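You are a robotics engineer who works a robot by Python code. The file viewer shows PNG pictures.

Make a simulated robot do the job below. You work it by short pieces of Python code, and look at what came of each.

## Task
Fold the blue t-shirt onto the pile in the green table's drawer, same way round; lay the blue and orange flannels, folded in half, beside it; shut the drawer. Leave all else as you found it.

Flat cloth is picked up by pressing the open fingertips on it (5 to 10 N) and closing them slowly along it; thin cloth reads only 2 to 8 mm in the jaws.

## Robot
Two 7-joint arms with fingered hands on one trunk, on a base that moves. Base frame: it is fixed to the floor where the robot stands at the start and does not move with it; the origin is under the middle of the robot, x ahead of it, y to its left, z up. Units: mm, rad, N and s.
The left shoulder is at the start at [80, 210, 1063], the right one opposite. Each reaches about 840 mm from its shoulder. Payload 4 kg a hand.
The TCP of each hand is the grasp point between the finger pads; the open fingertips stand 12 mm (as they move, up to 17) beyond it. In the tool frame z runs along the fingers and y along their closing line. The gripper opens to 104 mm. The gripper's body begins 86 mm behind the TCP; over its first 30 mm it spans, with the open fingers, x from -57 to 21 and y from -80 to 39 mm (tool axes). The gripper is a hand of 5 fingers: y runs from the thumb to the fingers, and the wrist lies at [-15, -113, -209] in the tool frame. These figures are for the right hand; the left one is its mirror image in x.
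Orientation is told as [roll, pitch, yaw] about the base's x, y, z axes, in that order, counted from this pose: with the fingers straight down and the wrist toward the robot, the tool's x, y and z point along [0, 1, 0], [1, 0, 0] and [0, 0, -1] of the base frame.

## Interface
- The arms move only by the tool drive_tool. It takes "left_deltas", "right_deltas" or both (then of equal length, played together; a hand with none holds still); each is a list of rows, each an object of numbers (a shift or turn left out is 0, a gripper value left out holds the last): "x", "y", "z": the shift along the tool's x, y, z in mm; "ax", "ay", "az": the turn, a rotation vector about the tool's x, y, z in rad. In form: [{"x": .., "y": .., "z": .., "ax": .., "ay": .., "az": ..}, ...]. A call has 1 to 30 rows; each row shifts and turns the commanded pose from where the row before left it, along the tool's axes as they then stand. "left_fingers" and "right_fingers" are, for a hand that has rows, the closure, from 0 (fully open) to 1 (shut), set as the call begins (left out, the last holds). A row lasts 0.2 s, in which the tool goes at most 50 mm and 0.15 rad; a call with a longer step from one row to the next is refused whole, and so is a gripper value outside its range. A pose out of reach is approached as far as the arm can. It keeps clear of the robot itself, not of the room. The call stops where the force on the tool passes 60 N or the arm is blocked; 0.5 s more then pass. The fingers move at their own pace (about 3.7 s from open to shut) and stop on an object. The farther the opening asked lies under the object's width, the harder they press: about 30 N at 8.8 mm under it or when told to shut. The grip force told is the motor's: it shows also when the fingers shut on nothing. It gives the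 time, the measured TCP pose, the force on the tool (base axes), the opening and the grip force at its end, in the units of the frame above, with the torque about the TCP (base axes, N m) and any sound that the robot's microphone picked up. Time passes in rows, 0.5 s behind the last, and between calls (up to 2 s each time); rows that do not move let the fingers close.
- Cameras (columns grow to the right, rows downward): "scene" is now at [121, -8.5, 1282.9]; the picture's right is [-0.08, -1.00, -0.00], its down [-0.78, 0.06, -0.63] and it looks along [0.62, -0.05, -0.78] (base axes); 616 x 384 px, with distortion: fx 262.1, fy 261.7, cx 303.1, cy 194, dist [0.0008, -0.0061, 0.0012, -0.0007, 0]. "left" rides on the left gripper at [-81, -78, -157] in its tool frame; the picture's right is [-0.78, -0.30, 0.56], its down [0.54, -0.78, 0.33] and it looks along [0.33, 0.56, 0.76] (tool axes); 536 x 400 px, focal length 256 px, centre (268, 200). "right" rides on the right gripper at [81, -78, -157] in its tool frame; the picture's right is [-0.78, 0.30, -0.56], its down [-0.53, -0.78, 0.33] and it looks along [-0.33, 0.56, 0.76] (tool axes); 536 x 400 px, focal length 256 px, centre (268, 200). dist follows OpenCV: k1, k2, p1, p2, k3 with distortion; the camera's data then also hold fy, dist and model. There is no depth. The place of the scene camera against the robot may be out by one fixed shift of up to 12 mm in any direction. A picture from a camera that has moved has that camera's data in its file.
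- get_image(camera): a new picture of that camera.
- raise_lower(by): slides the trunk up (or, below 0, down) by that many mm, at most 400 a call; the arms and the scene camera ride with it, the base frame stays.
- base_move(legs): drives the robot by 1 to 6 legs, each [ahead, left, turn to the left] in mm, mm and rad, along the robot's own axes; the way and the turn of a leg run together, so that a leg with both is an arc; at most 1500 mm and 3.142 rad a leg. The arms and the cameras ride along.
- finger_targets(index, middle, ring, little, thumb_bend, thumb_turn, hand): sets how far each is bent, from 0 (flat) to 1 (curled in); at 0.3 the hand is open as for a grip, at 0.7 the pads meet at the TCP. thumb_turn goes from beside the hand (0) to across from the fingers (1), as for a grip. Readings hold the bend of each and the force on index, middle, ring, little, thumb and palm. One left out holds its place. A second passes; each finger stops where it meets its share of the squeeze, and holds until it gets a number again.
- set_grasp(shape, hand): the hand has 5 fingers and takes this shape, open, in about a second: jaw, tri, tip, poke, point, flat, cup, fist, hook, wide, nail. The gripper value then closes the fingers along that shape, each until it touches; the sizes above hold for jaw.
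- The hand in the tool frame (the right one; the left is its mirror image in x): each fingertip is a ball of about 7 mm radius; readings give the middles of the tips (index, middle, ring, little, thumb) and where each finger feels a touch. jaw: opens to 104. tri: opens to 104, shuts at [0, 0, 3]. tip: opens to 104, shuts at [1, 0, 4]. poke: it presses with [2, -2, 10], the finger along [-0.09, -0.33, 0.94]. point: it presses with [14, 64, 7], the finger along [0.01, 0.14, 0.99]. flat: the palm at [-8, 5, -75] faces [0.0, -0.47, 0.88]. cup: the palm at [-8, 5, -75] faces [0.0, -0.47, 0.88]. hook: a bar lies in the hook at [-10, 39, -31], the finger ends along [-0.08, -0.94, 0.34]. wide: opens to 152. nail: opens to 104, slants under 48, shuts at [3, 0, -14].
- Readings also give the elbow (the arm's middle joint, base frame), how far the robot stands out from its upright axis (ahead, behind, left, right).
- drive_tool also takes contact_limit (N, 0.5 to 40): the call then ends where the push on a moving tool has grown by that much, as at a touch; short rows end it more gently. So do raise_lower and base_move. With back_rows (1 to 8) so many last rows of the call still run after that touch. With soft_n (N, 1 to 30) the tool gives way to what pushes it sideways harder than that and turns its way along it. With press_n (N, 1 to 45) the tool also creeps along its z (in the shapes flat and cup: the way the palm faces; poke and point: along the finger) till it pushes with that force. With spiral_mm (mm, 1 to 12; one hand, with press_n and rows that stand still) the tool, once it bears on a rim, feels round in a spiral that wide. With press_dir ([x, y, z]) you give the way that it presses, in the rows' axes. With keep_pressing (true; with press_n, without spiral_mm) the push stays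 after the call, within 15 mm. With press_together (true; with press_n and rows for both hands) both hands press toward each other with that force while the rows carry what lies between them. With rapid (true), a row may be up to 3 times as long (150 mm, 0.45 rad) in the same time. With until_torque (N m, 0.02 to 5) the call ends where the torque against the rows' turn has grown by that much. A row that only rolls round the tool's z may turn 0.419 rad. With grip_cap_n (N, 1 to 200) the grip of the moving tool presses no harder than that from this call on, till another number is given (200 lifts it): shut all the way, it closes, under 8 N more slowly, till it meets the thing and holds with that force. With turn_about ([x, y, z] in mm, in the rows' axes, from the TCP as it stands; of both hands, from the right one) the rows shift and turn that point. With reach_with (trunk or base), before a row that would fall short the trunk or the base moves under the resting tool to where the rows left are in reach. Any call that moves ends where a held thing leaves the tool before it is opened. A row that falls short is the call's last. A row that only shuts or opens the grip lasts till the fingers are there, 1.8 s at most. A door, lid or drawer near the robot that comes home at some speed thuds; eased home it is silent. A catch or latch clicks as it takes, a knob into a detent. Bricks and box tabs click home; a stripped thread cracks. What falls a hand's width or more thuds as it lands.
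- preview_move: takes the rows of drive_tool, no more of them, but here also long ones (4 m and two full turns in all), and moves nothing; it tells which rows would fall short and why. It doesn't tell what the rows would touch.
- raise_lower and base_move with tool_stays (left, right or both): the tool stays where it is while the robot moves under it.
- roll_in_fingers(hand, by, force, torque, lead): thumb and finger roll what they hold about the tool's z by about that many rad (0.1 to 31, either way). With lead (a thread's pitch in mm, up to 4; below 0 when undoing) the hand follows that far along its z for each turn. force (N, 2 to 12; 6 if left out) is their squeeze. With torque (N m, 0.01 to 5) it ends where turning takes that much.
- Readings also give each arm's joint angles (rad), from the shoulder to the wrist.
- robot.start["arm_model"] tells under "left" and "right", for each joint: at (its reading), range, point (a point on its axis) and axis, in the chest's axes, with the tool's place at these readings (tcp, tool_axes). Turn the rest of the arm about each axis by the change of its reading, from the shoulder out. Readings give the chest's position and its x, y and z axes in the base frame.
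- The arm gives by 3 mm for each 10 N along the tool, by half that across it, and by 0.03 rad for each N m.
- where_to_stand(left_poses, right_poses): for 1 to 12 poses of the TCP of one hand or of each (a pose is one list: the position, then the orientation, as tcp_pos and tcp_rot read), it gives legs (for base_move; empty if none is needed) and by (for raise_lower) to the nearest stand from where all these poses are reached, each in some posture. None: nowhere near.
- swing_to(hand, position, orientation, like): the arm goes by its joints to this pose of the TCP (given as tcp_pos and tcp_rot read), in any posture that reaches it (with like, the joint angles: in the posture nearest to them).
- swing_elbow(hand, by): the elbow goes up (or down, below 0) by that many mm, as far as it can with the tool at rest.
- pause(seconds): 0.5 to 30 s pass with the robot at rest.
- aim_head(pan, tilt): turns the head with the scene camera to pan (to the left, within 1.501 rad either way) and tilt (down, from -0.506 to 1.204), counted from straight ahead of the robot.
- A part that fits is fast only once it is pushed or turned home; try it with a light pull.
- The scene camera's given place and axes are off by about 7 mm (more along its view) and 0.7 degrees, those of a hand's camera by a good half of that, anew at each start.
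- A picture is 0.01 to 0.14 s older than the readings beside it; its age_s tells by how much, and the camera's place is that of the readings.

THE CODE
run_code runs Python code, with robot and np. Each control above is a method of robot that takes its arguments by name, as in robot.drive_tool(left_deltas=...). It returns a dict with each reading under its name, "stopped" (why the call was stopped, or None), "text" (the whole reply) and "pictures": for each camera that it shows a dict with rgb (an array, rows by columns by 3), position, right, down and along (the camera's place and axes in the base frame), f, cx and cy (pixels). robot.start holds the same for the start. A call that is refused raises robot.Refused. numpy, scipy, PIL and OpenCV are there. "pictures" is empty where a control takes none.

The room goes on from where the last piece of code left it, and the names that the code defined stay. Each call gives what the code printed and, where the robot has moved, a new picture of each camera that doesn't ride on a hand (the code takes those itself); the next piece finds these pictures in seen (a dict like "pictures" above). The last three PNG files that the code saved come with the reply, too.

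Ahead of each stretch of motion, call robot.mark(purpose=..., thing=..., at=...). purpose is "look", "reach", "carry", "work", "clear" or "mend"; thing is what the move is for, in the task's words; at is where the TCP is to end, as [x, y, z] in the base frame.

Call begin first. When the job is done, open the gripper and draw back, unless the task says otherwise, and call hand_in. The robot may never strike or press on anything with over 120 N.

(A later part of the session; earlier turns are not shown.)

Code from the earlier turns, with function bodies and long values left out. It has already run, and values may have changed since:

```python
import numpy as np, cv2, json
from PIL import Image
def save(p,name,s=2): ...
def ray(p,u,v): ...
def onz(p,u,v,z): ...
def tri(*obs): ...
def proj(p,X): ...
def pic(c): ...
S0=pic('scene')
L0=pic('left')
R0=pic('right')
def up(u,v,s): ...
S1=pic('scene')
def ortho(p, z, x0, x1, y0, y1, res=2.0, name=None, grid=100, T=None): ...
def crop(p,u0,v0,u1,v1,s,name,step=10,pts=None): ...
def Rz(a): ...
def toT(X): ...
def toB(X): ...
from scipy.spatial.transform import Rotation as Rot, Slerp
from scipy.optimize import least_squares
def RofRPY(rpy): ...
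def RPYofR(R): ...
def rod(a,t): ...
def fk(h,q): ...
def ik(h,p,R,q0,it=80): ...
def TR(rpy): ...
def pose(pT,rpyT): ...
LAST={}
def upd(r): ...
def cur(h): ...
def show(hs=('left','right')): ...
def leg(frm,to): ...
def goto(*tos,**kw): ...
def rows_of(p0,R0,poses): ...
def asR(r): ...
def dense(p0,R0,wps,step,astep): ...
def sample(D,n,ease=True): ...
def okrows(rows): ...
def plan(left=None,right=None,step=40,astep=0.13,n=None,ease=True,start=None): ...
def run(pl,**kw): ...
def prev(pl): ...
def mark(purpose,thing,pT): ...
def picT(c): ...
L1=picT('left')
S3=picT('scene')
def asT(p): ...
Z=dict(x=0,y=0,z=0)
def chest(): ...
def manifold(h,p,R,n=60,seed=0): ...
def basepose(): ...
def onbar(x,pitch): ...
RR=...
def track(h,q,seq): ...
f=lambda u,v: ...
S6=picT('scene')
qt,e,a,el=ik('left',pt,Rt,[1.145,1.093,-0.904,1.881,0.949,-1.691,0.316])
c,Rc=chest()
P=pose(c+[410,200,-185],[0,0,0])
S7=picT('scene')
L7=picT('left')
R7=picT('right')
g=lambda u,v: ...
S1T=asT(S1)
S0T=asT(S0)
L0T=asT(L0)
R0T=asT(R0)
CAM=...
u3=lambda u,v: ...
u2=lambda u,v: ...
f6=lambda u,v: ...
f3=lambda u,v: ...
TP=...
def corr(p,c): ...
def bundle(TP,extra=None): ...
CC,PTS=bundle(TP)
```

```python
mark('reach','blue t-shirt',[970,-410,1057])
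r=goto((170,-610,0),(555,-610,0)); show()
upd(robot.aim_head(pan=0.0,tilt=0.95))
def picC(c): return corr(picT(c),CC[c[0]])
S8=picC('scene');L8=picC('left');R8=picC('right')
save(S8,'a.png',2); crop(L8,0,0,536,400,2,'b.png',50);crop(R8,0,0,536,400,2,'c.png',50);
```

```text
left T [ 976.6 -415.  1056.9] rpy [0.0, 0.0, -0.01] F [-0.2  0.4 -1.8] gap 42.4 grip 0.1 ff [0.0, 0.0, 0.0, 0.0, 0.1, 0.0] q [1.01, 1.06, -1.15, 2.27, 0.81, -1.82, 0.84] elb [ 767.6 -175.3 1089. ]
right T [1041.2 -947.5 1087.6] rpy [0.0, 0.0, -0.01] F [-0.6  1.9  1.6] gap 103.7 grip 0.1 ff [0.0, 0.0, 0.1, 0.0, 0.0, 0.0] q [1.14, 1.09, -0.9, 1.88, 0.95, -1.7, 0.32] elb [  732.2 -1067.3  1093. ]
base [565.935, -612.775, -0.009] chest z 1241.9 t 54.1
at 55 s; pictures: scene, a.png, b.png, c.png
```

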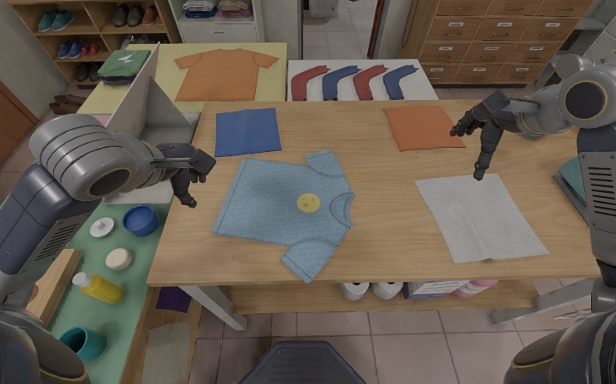

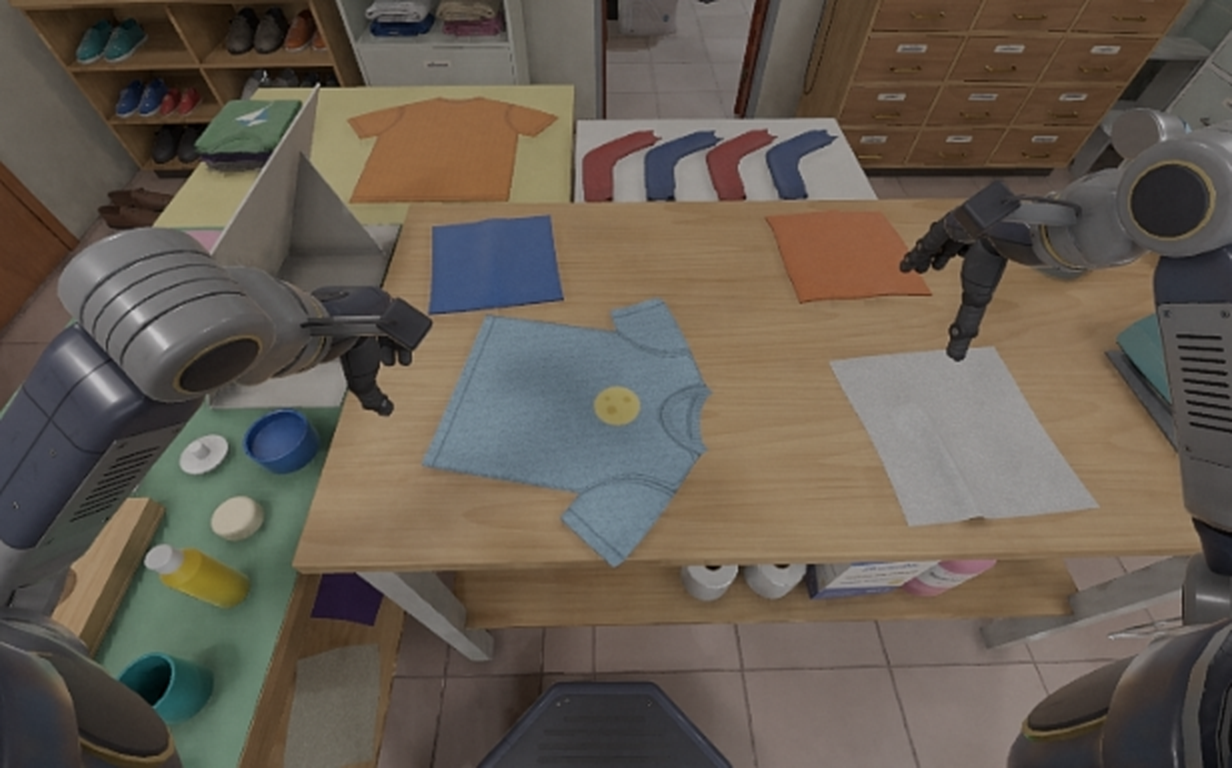

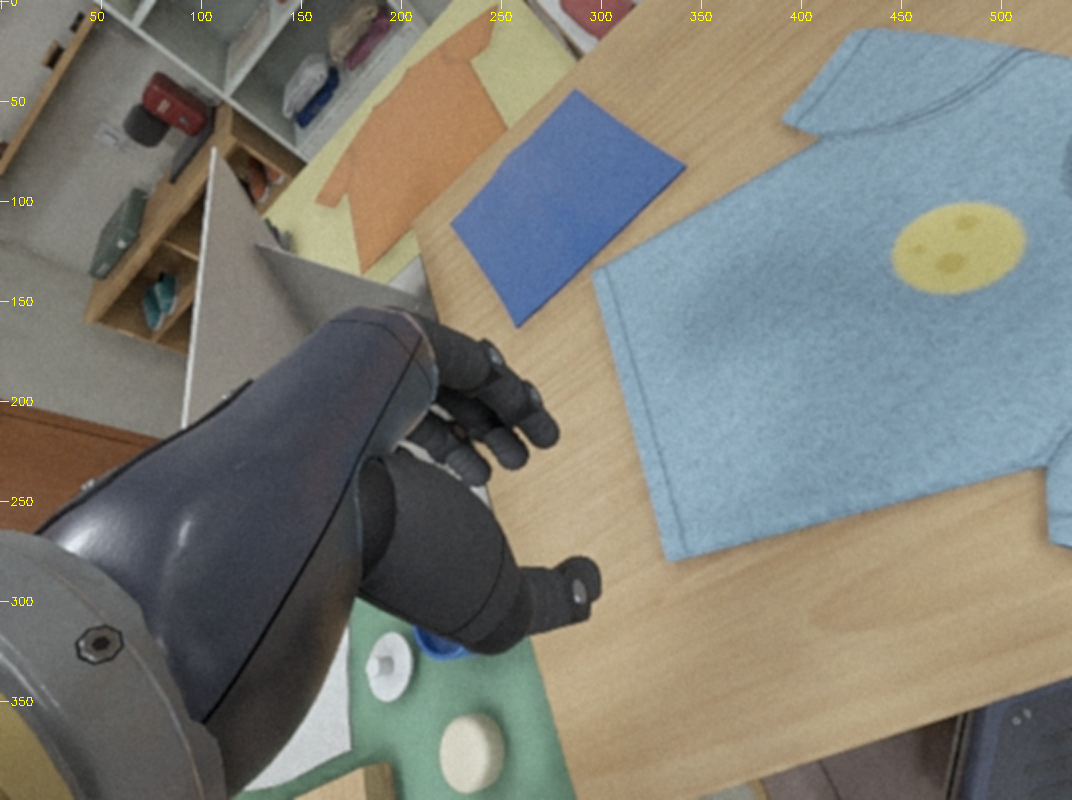

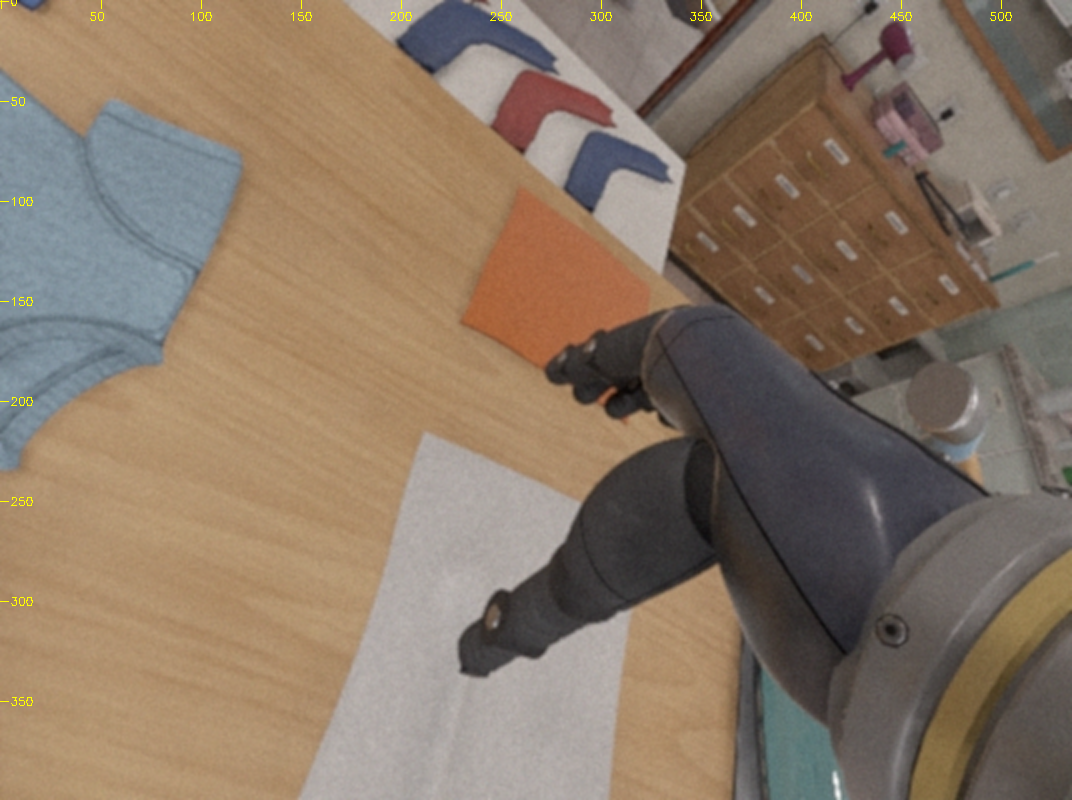

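```python
S8r=picT('scene');L8r=picT('left');R8r=picT('right')
CAM.update(S8=(S8r,'s'),L8=(L8r,'l'),R8=(R8r,'r'))
TP['woodFL']['S8']=u2(293,567)
TP['hemN'].update(S8=u2(423,464),L8=u2(670,562))
TP['hemF'].update(S8=u2(487,315),L8=u2(592,272))
TP['print'].update(S8=u2(616.5,406),L8=u2(958,247))
TP['blueNL'].update(S8=u2(429,313),L8=u2(518,327))
TP['blueNR'].update(S8=u2(564,300),L8=u2(686,167))
TP['orNL'].update(S8=u2(801,302),R8=u2(460,321))
TP['orNR'].update(S8=u2(931,295))
TP['whFL'].update(S8=u2(830,361),R8=u2(424,432))
TP['whNL'].update(S8=u2(908,525))
TP['slvF1']=dict(S8=u2(611,311),L8=u2(782,123),R8=u2(108,98),S7=u2(652,188))
TP['slvF2']=dict(S8=u2(661,298),L8=u2(857,29),R8=u2(241,155),S7=u2(685,182))
TP['neckF']=dict(S8=u2(711,391),R8=u2(162,363),R7=u2(530,88))
TP['neckN']=dict(S8=u2(706,450),R8=u2(18,467),R7=u2(498,110))
TP['blueFR']=dict(S8=u2(550,215),L8=u2(576,89),S7=u2(603,141))
TP['blueFL']=dict(S8=u2(432,227),L8=u2(451,224),S7=u2(523,147))
TP['orFL']=dict(S8=u2(766,215),R8=u2(521,186),S7=u2(757,142),R7=u2(657,55))
CC,PTS=bundle(TP)
for k,v in CC.items(): print(k,np.round(v[:3],1),np.round(np.degrees(v[3:]),2).tolist())
for k,v in PTS.items(): print(k,v)
S8=picC('scene'); S7c=corr(S7,CC['s'])
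ortho(S8,858,820,1520,-850,-250,0.7,'a.png',50)
ortho(S7c,738,260,640,-240,240,0.6,'b.png',50)
```

```text
rms 0.5670085078334437
s [ 1.1  5.7 -9.8] [-0.04, 0.14, 0.2]
l [-3.1  2.3  1.4] [0.01, -0.5, 0.05]
r [ -3.3   0.1 -11.3] [-0.1, 0.23, 0.22]
woodFL [ 857.7 -258.8  854.3]
hemN [ 980.7 -385.4  865.2]
hemF [1242.4 -436.8  861.3]
print [1068.6 -634.9  863.6]
blueNL [1246.2 -344.9  861.8]
blueNR [1276.1 -553.   861.9]
orNL [1262.  -930.2  864.7]
orNR [ 1274.9 -1143.    866. ]
whFL [1144.7 -947.9  860.8]
whNL [ 894.5 -975.9  861.4]
greenFR [ 576.6 -247.3  812.4]
greenFL [570.1 269.9 817. ]
hLb [588.6  73.  725.6]
hRb [589.9 -47.7 726.2]
labR [587.8 -43.3 756. ]
stain [  522.5 -2028.8    25.8]
roll [ 991.7 -826.3  421. ]
roll2 [ 989.9 -961.   425.3]
pileFL [378.   53.7 736.8]
slvF1 [1245.7 -627.1  864.3]
slvF2 [1275.1 -708.8  864. ]
neckF [1092.6 -767.4  860.5]
neckN [1001.6 -750.   860.2]
blueFR [1488.  -521.2  865. ]
blueFL [1454.6 -313.5  866.7]
orFL [1487.9 -920.2  860.9]
at 55 s; pictures: a.png, b.png
```

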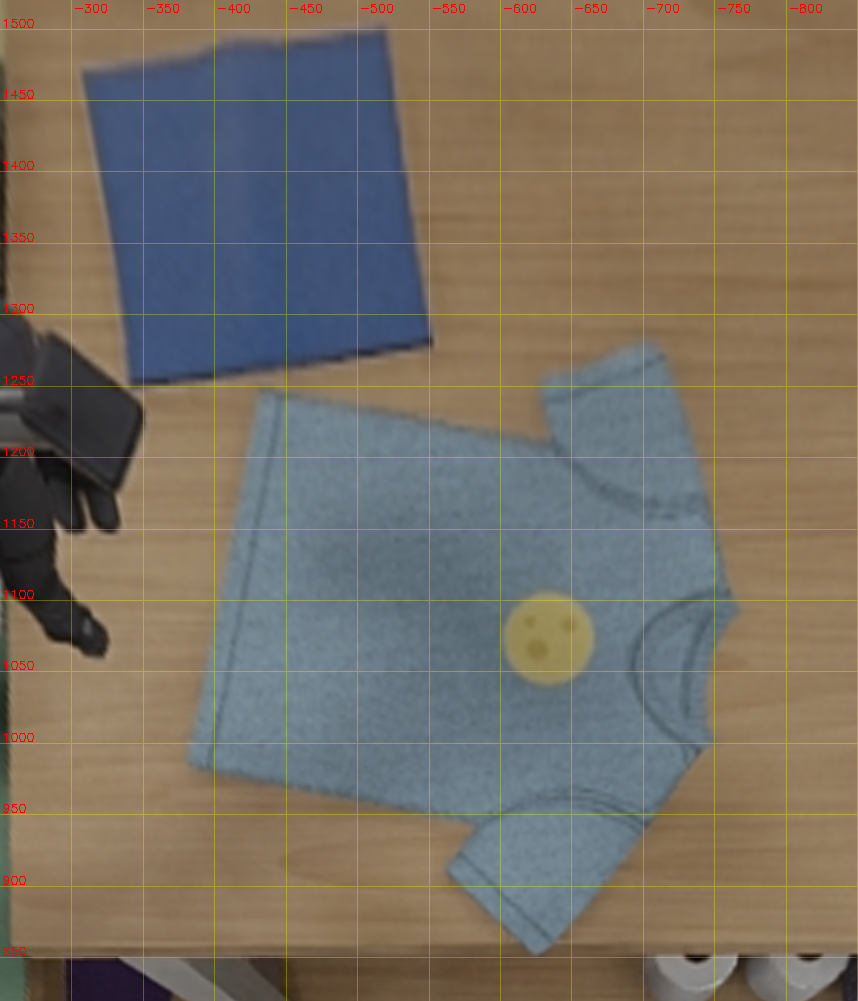

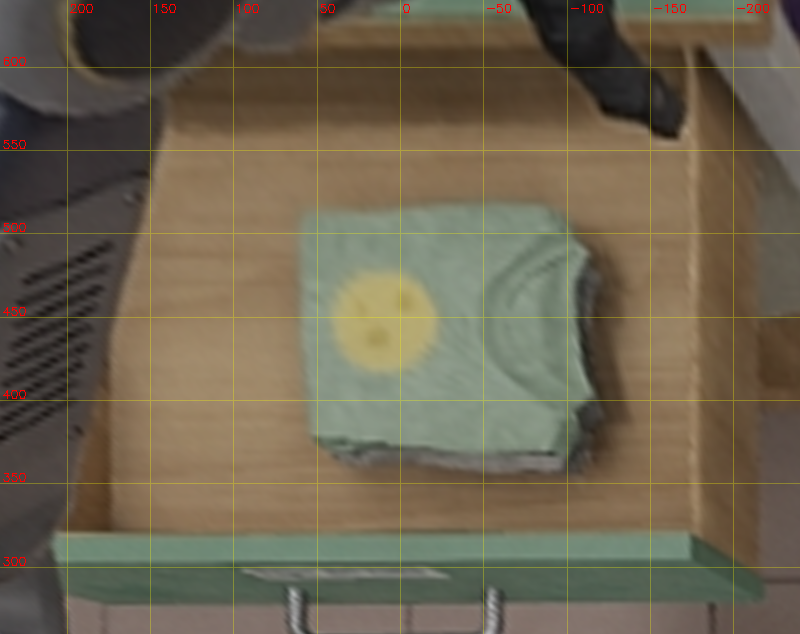

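```python
O=np.array([1114,-408.5,0]);SY=-0.194
V=np.array([np.cos(SY),np.sin(SY),0]);U=np.array([np.sin(SY),-np.cos(SY),0]);EZ=np.array([0,0,1.])
def SP(s,w,z): return O+s*U+w*V+z*EZ
mark('reach','blue t-shirt',SP(35,-71,875))
pl=plan(left=[(SP(35,-71,892),[0,0,SY])],right=[(SP(345,-60,990),[0,0,SY*.7]),(SP(308,-71,892),[0,0,SY])],step=36)
prev(pl)
run(pl,left_fingers=0.52,right_fingers=0.52); show(); print(LAST['left_fingertips'],LAST['right_fingertips'])
def views(tag=''):
    global SS,LL,RR
    SS=picC('scene');LL=picC('left');RR=picC('right')
    a=np.hstack([LL['rgb'],RR['rgb']]); Image.fromarray(a).resize((1608,600),Image.BICUBIC).save('h.png')
views(); crop(SS,140,90,460,310,4,'a.png',20)
```

```text
11 rows: every row is in reach
left fingertips at the last pose, as now bent (base frame): [[970.0, -620.0, 888.0], [976.0, -604.0, 888.0], [982.0, -588.0, 892.0], [990.0, -575.0, 904.0], [920.0, -593.0, 889.0]]
right fingertips at the last pose, as now bent (base frame): [[903.0, -874.0, 890.0], [898.0, -890.0, 889.0], [892.0, -906.0, 893.0], [885.0, -919.0, 912.0], [792.0, -837.0, 890.0]]
left T [1037.6 -428.8  891.9] rpy [0.0, -0.0, -0.19] F [ 1.   0.9 -0.7] gap 48.8 grip 0.2 ff [0.1, 0.0, 0.0, 0.0, 0.0, 0.0] q [1.19, 0.76, -1.62, 1.9, 0.49, -1.2, 0.49] elb [ 705.4 -202.6 1026. ]
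right T [ 984.9 -696.3  891.9] rpy [-0.0, -0.0, -0.19] F [ 0.7  1.8 -0.3] gap 49.9 grip 0.1 ff [0.0, 0.0, 0.0, 0.0, 0.0, 0.0] q [0.68, 0.7, -1.66, 1.97, 0.08, -1.66, 1.29] elb [ 777.6 -962.7 1014. ]
base [565.169, -611.896, -0.009] chest z 1242.3 t 58.2
[[-5.8, 32.0, 3.8], [10.6, 32.4, 4.3], [28.2, 31.6, 0.1], [42.7, 34.0, -11.6], [0.3, -33.5, 2.9]] [[6.0, 31.6, 4.4], [-10.6, 32.6, 3.6], [-27.3, 32.6, 0.2], [-42.4, 34.1, -12.6], [0.4, -32.0, 2.9]]
at 58 s; pictures: scene, h.png, a.png
```

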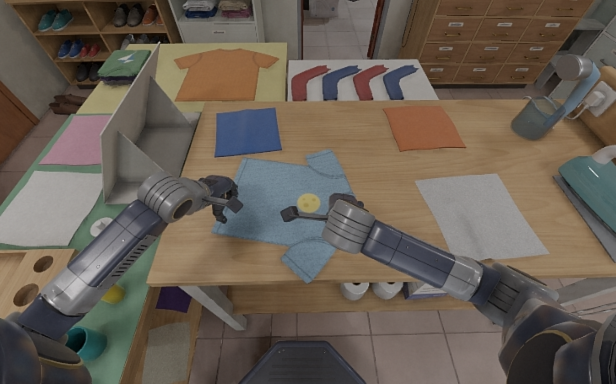

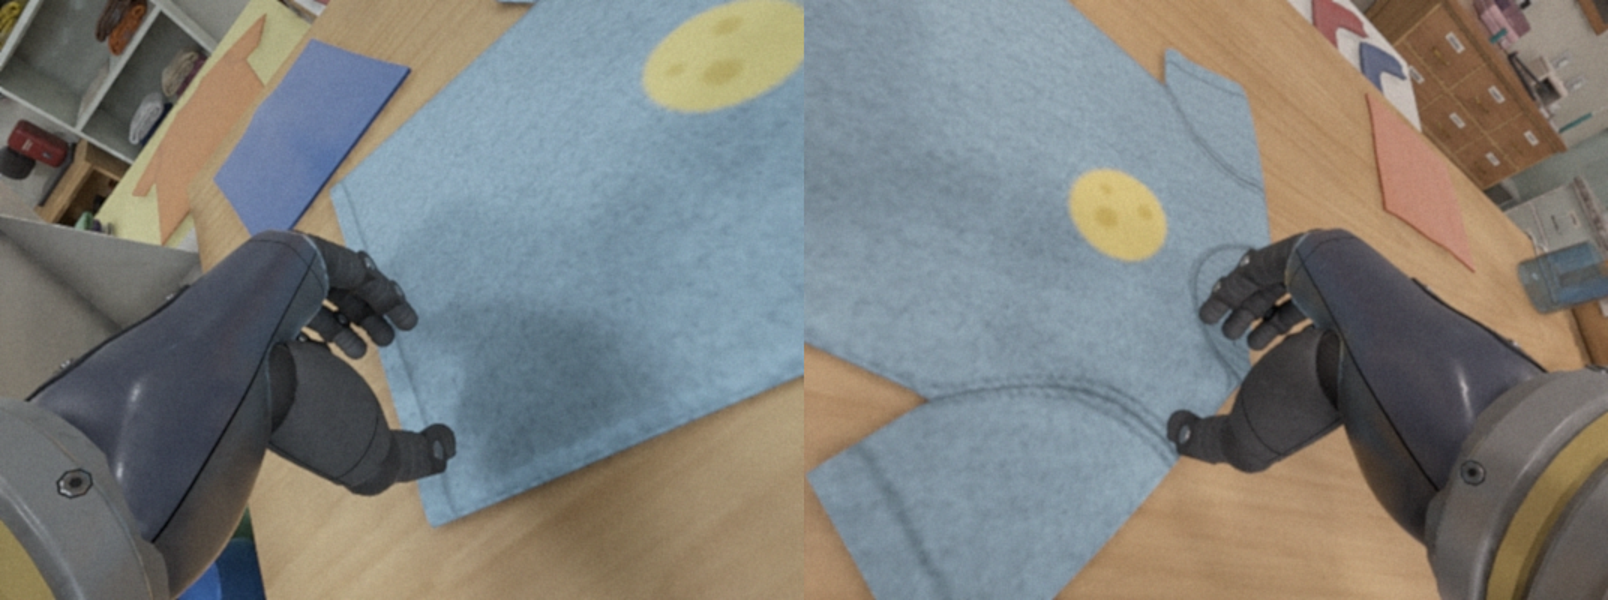

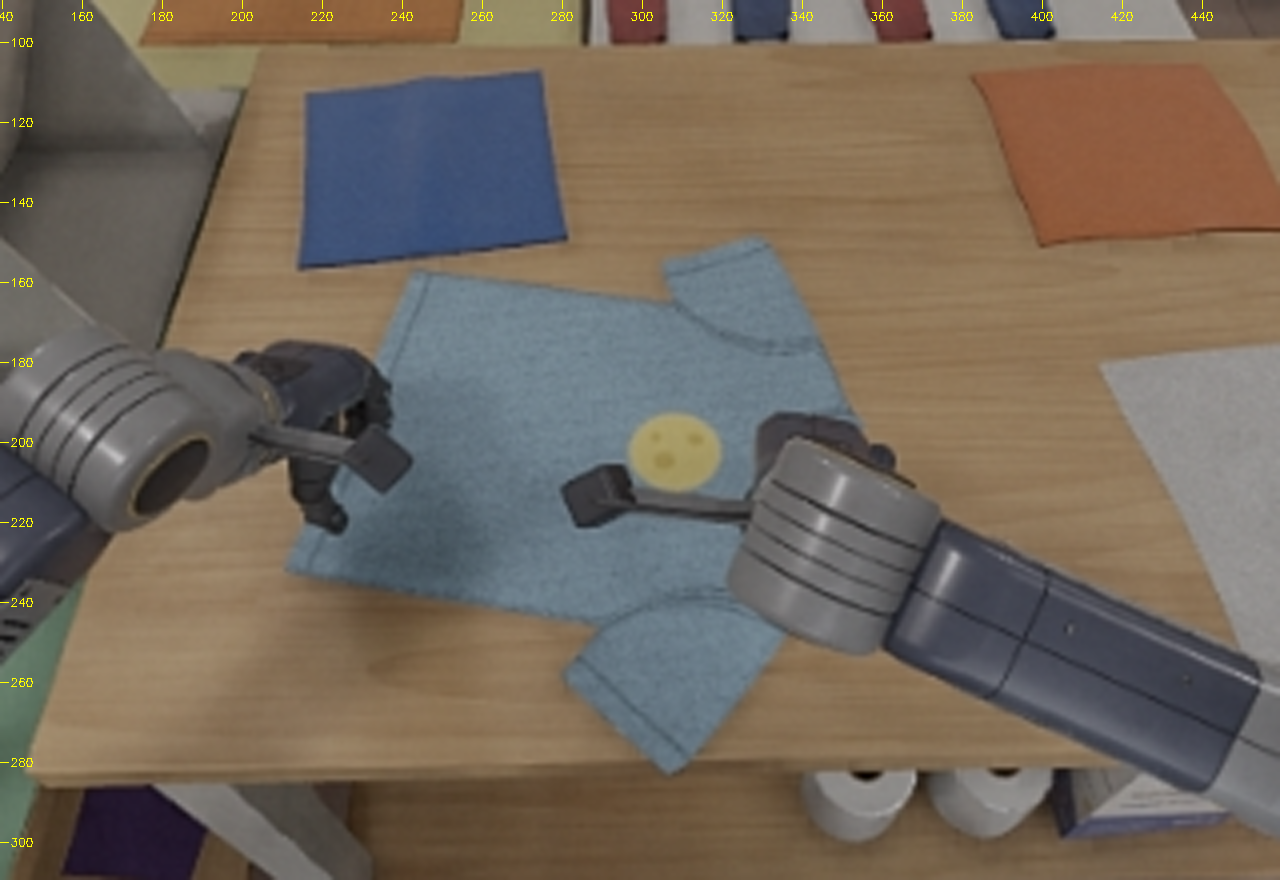

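```python
r=upd(robot.drive_tool(left_deltas=[dict(z=8),dict(z=3)]+[Z]*5,right_deltas=[dict(z=8),dict(z=3)]+[Z]*5,press_n=7)); show(); print(r['text'][-400:])
```

```text
left T [1037.7 -429.5  873.1] rpy [0.0, -0.01, -0.19] F [ 0.6 -0.2  7.8] gap 49.3 grip 0.0 ff [0.0, 0.0, 0.0, 0.1, 0.1, 0.0] q [1.22, 0.73, -1.66, 1.87, 0.44, -1.14, 0.48] elb [ 697.2 -208.1 1019. ]
right T [ 985.1 -696.7  873.1] rpy [0.0, -0.0, -0.19] F [-0.9  1.5  5.9] gap 49.6 grip 0.2 ff [0.0, 0.0, 0.1, 0.0, 0.1, 0.0] q [0.72, 0.68, -1.72, 1.93, 0.04, -1.6, 1.3] elb [ 769.7 -964.1 1010. ]
base [563.924, -612.32, -0.009] chest z 1242.4 t 60.1
tool's z of: [3.491, -1.396]
right joints allow a turn about the tool's z of: [0.524, -4.189]
trunk travel left (down, up): [-617.0, 223.0]
robot x, y, heading: [444.2, -702.0, -0.189]
stands out: [540.0, 270.0, 480.0, 420.0]
chest position: [448.0, -701.6, 1242.4]
chest axes: [[0.9829, -0.1842, -0.001], [0.1842, 0.9829, -0.0001], [0.001, -0.0001, 1.0]]
head pan, tilt: [0.0, 0.948]
stops so far: 1
at 60 s; pictures: scene
```

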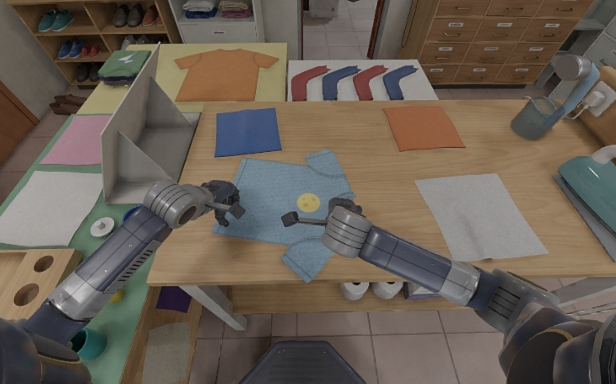

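```python
r=upd(robot.drive_tool(left_deltas=[Z]*9,right_deltas=[Z]*9,left_fingers=1,right_fingers=1,press_n=7)); show(); print(LAST['left_fingertips'],LAST['right_fingertips'])
views(); crop(SS,140,90,460,310,4,'a.png',20)
```

```text
left T [1037.6 -429.7  873.6] rpy [0.0, -0.0, -0.19] F [-0.  -0.4  6.9] gap 0.0 grip 30.0 ff [0.0, 0.0, 0.0, 0.0, 0.0, 0.0] q [1.21, 0.73, -1.66, 1.87, 0.45, -1.14, 0.48] elb [ 698.4 -208.9 1020. ]
right T [ 985.1 -696.3  873.7] rpy [0.0, -0.0, -0.19] F [0.4 2.5 6.9] gap 0.0 grip 29.5 ff [0.1, 0.1, 0.0, 0.1, 0.0, 0.2] q [0.72, 0.67, -1.71, 1.93, 0.04, -1.6, 1.3] elb [ 768.7 -964.3 1010. ]
base [563.461, -611.996, -0.009] chest z 1242.3 t 64.5
[[-6.0, 5.5, 4.3], [9.1, 1.7, 4.3], [27.6, -0.1, 0.8], [42.2, 1.0, -11.8], [0.6, -10.3, 2.8]] [[7.7, 5.4, 4.6], [-12.8, 4.6, 4.3], [-27.6, -1.0, 1.3], [-41.8, 2.2, -11.0], [0.5, -10.3, 2.8]]
at 65 s; pictures: scene, h.png, a.png
```

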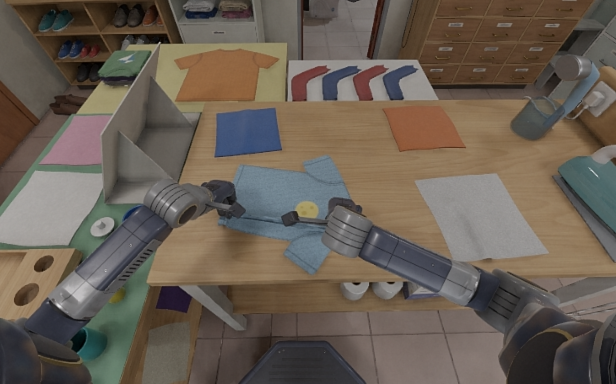

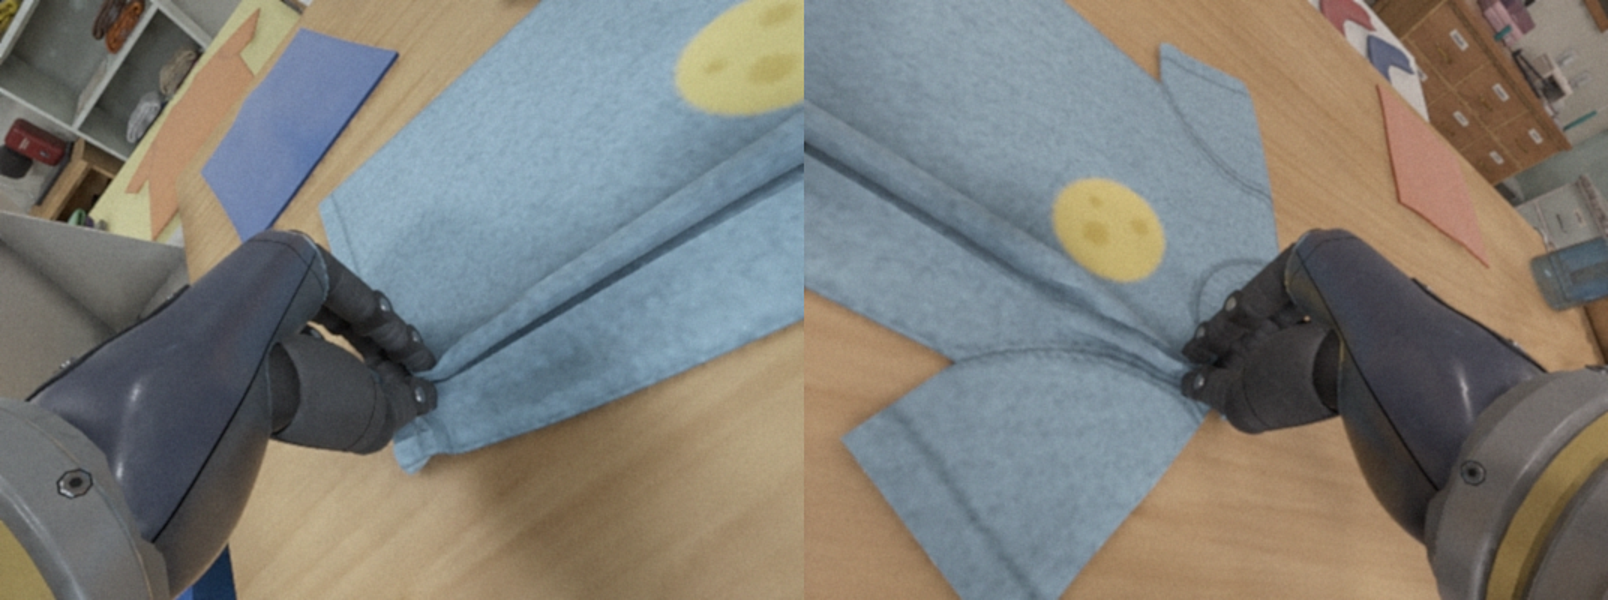

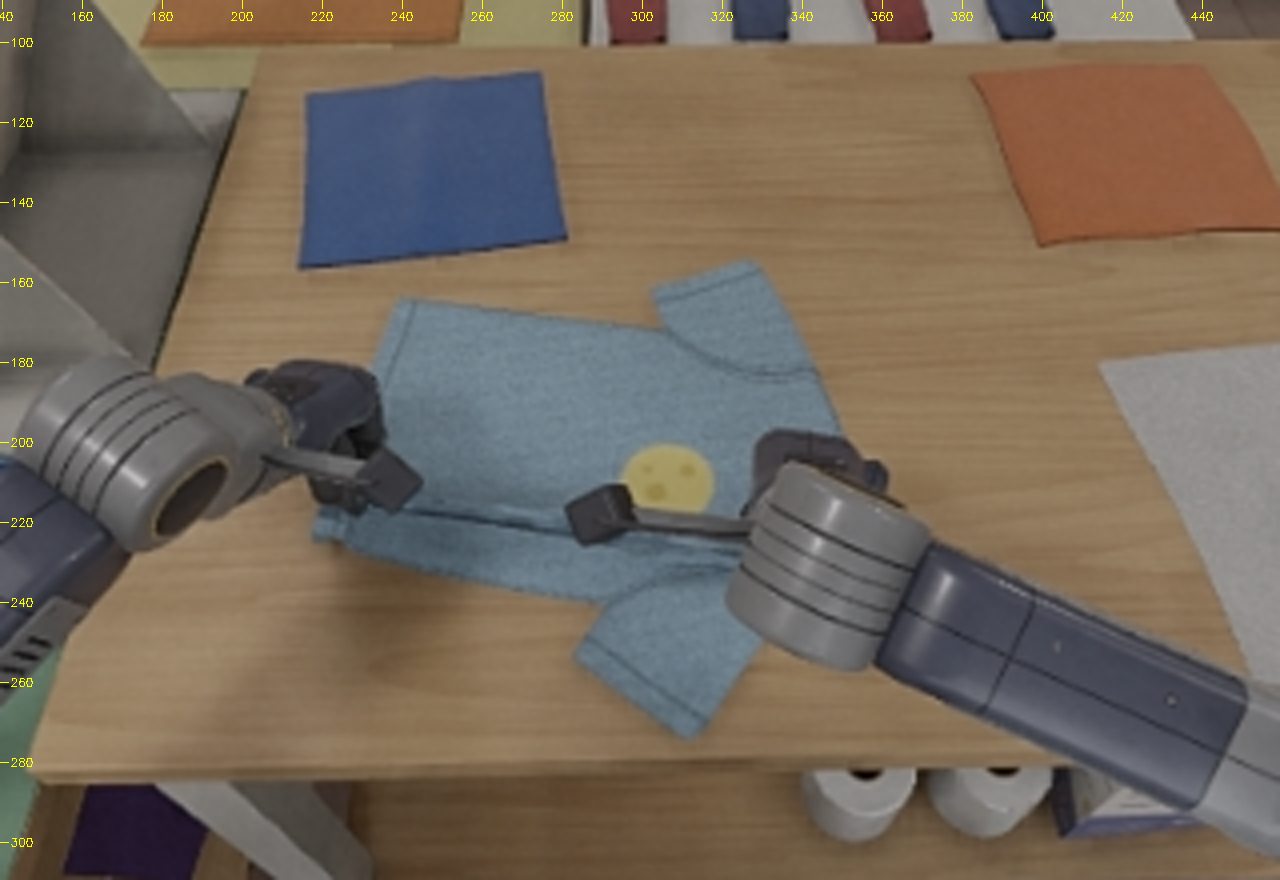

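```python
mark('work','blue t-shirt',SP(33,30,1005))
def both(wps,sl,sr,**kw):
    return plan(left=[(SP(sl,w,z),[0,pt,SY]) for w,z,pt in wps],right=[(SP(sr,w,z),[0,pt,SY]) for w,z,pt in wps],**kw)
pl=both([(-62,900,0),(-20,950,-0.1),(32,1005,-0.25)],33,310,step=16); prev(pl)
run(pl); show()
views(); crop(SS,140,90,460,310,4,'a.png',20)
```

```text
12 rows: every row is in reach
left fingertips at the last pose, as now bent (base frame): [[1047.0, -647.0, 998.0], [1050.0, -631.0, 998.0], [1054.0, -613.0, 1001.0], [1057.0, -599.0, 1013.0], [1035.0, -636.0, 996.0]]
right fingertips at the last pose, as now bent (base frame): [[951.0, -894.0, 999.0], [942.0, -912.0, 1000.0], [932.0, -923.0, 1001.0], [926.0, -937.0, 1015.0], [935.0, -894.0, 997.0]]
left T [1139.3 -446.6 1001. ] rpy [-0.01, -0.24, -0.19] F [ 0.5 -0.7 -0.7] gap 0.0 grip 30.3 ff [0.0, 0.0, 0.1, 0.0, 0.1, 0.0] q [0.88, 0.95, -1.29, 1.79, 0.55, -1.14, 0.54] elb [ 783.2 -206.1 1063. ]
right T [1084.9 -719.3 1002.3] rpy [-0.0, -0.25, -0.2] F [-1.2  2.7  1.1] gap 0.0 grip 29.8 ff [0.1, 0.0, 0.1, 0.0, 0.0, 0.0] q [0.54, 0.94, -1.36, 1.92, 0.13, -1.66, 1.18] elb [ 834.  -965.9 1062. ]
base [565.876, -611.871, -0.009] chest z 1242.3 t 68.0
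at 68 s; pictures: scene, h.png, a.png
```

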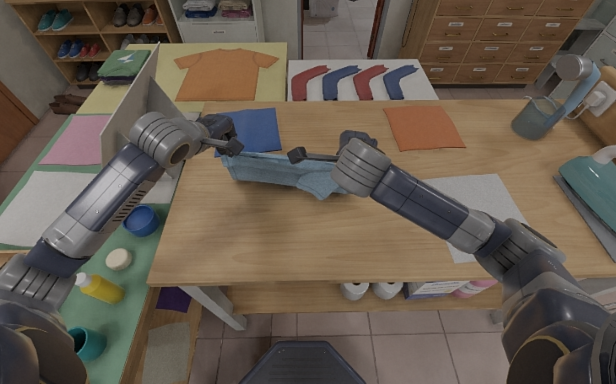

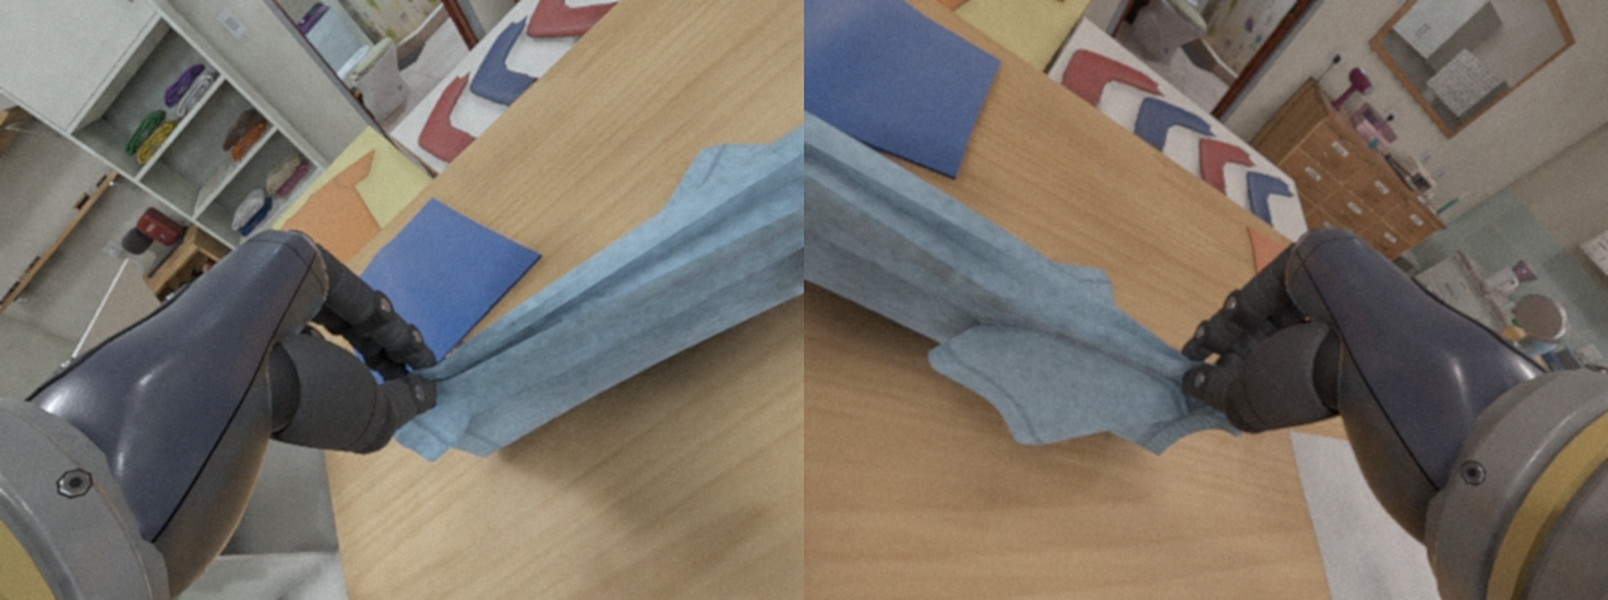

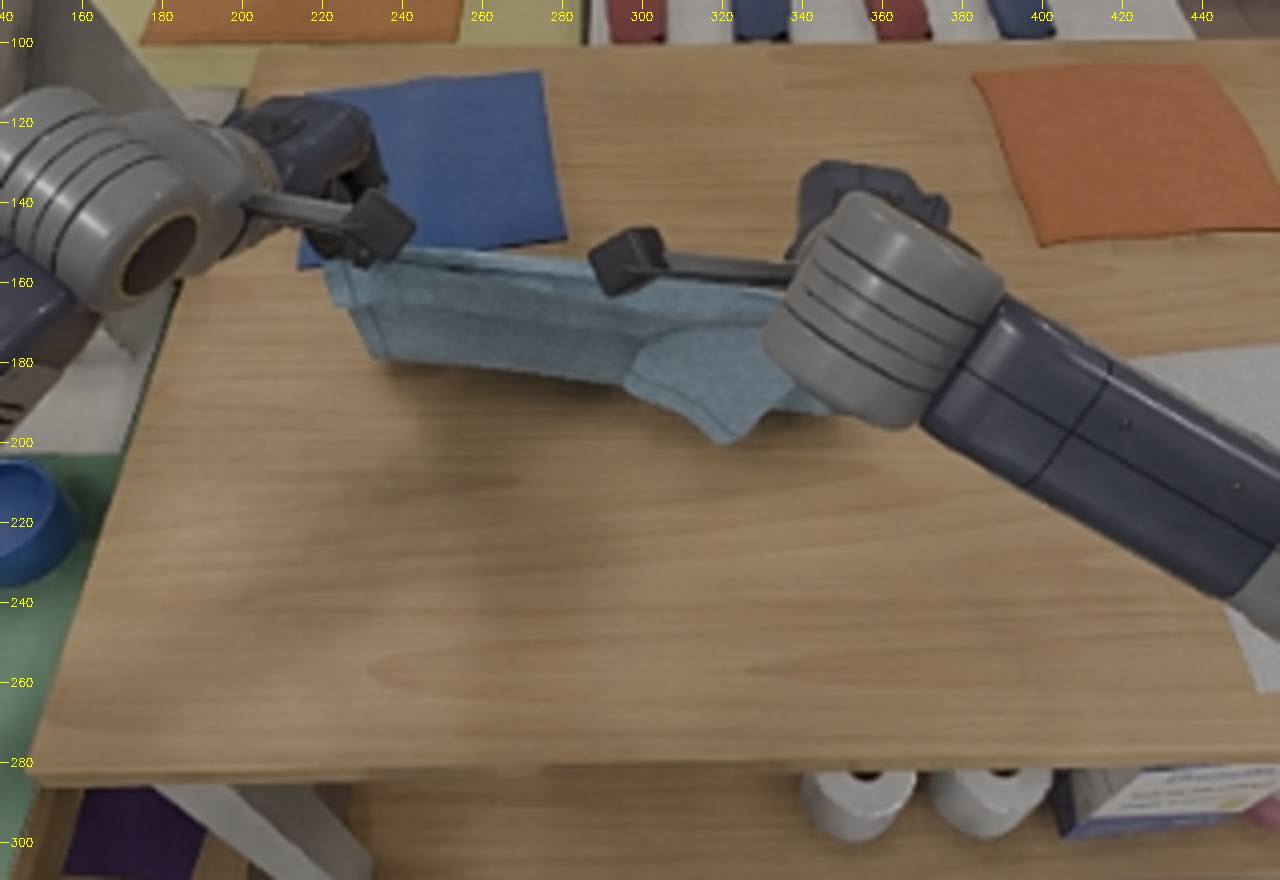

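```python
def toS(X): d=np.array(X)-O; return np.array([d@U,d@V,X[2]])
for nm,o in dict(tip=[(SS,320.7,200),(RR,148,296)],corner=[(SS,295.5,185.5),(RR,83,239)],hemflap=[(SS,223,166),(LL,289,307)],bodyhem=[(SS,232.5,179),(LL,327,304)]).items():
    X,e=tri(*o);print(nm,toS(X),e)
print(toS(cur('left')[0]),toS(cur('right')[0]))
crop(RR,40,150,340,340,4,'a.png',20);crop(LL,230,150,536,340,4,'b.png',20)
```

```text
tip [263.7   5.5 876.8] [1.6, 1.6]
corner [193.6  11.8 915.5] [1.0, 1.0]
hemflap [  8.4   5.1 961.6] [0.9, 0.9]
bodyhem [  5.7  31.3 876.8] [1.4, 1.4]
[  32.5   32.2 1001. ] [ 310.5   31.4 1002.3]
at 68 s; pictures: a.png, b.png
```

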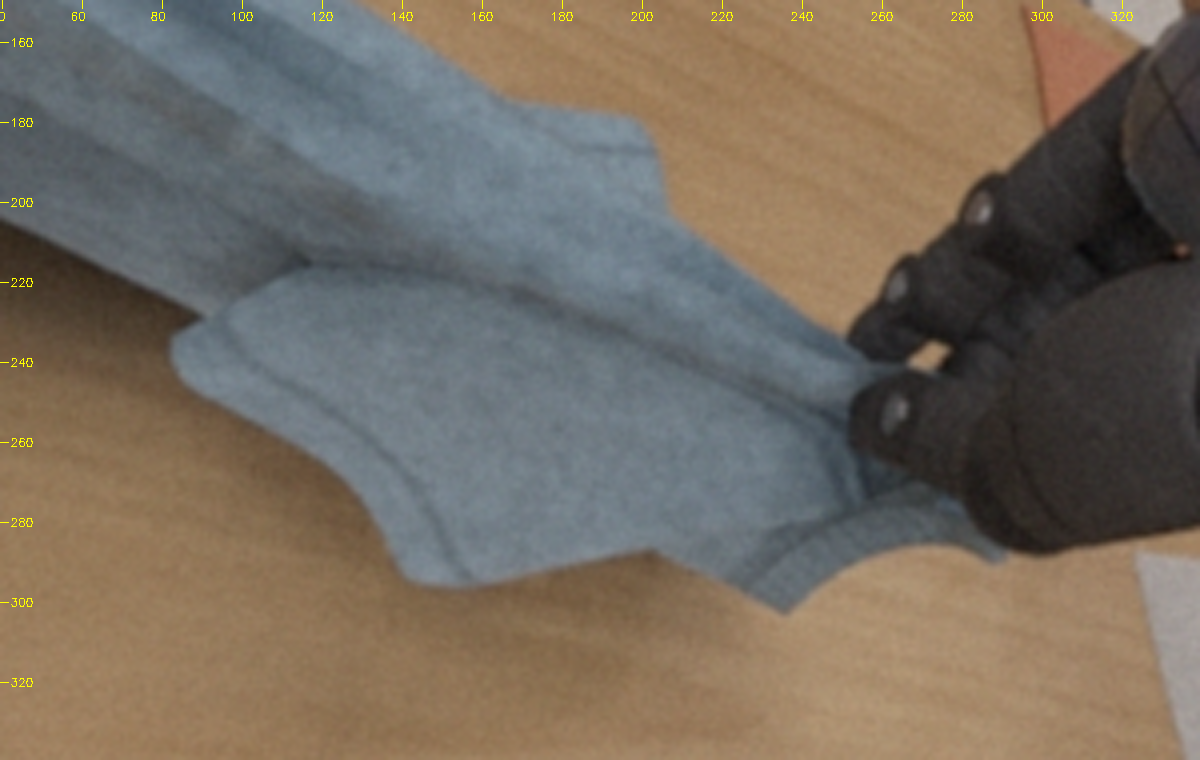

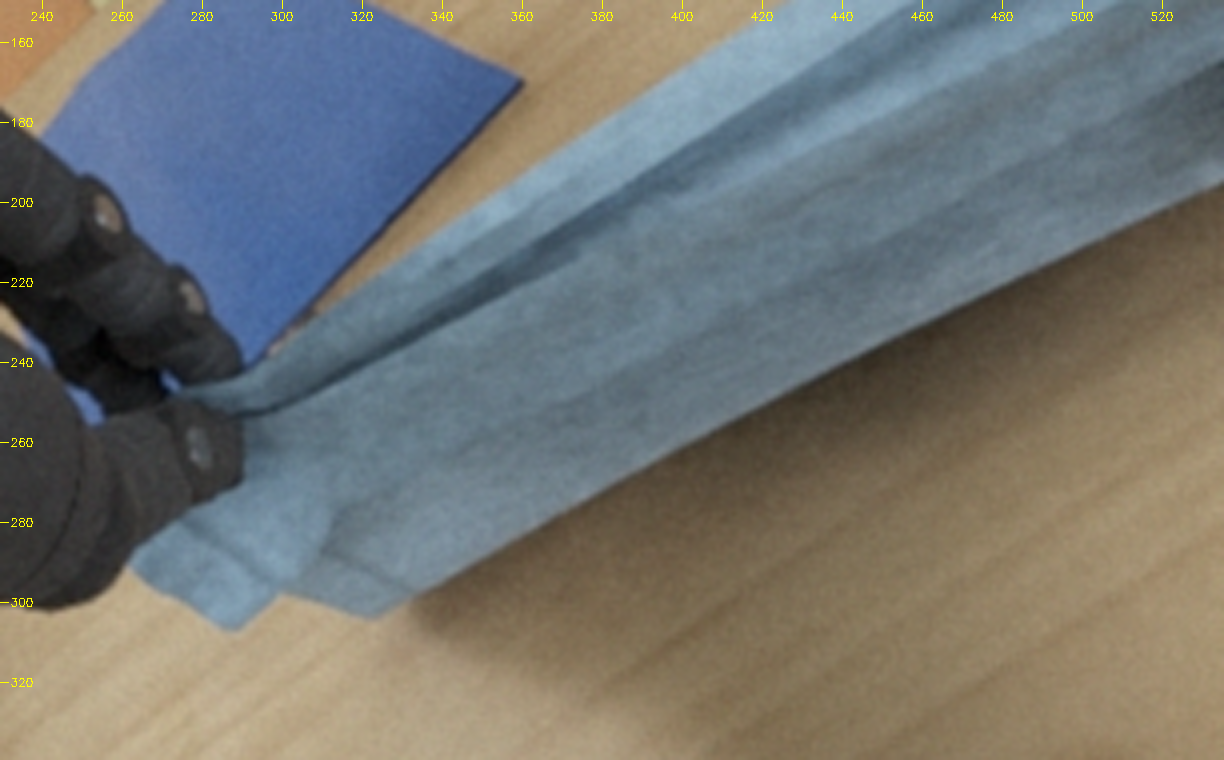

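```python
mark('work','blue t-shirt',SP(33,-120,886))
pl=both([(5,985,-.35),(-35,955,-.45),(-72,912,-.55),(-95,893,-.55),(-120,886,-.55)],32.5,310.5,step=12); prev(pl)
run(pl); show()
views(); crop(SS,140,110,460,330,4,'a.png',20)
```

```text
18 rows: every row is in reach
left fingertips at the last pose, as now bent (base frame): [[907.0, -592.0, 884.0], [910.0, -576.0, 884.0], [912.0, -558.0, 886.0], [912.0, -543.0, 896.0], [897.0, -582.0, 878.0]]
right fingertips at the last pose, as now bent (base frame): [[810.0, -840.0, 885.0], [801.0, -857.0, 884.0], [791.0, -869.0, 885.0], [782.0, -881.0, 897.0], [797.0, -841.0, 879.0]]
left T [ 990.1 -416.8  885.7] rpy [0.01, -0.55, -0.19] F [ 0.5 -0.9 -0.4] gap 0.0 grip 30.3 ff [0.1, 0.0, 0.0, 0.0, 0.0, 0.1] q [1.86, 0.89, -2.46, 2.04, -0.73, -0.47, 1.41] elb [ 565.  -172.7 1065.1]
right T [ 936.4 -690.   885.7] rpy [0.0, -0.55, -0.19] F [ 1.   3.3 -0.3] gap 0.0 grip 30.2 ff [0.1, 0.0, 0.0, 0.1, 0.1, 0.0] q [0.75, 0.64, -2.36, 1.97, -0.73, -1.82, 1.75] elb [ 768.7 -964.3 1009. ]
base [564.213, -611.659, -0.009] chest z 1241.4 t 72.3
at 72 s; pictures: scene, h.png, a.png
```

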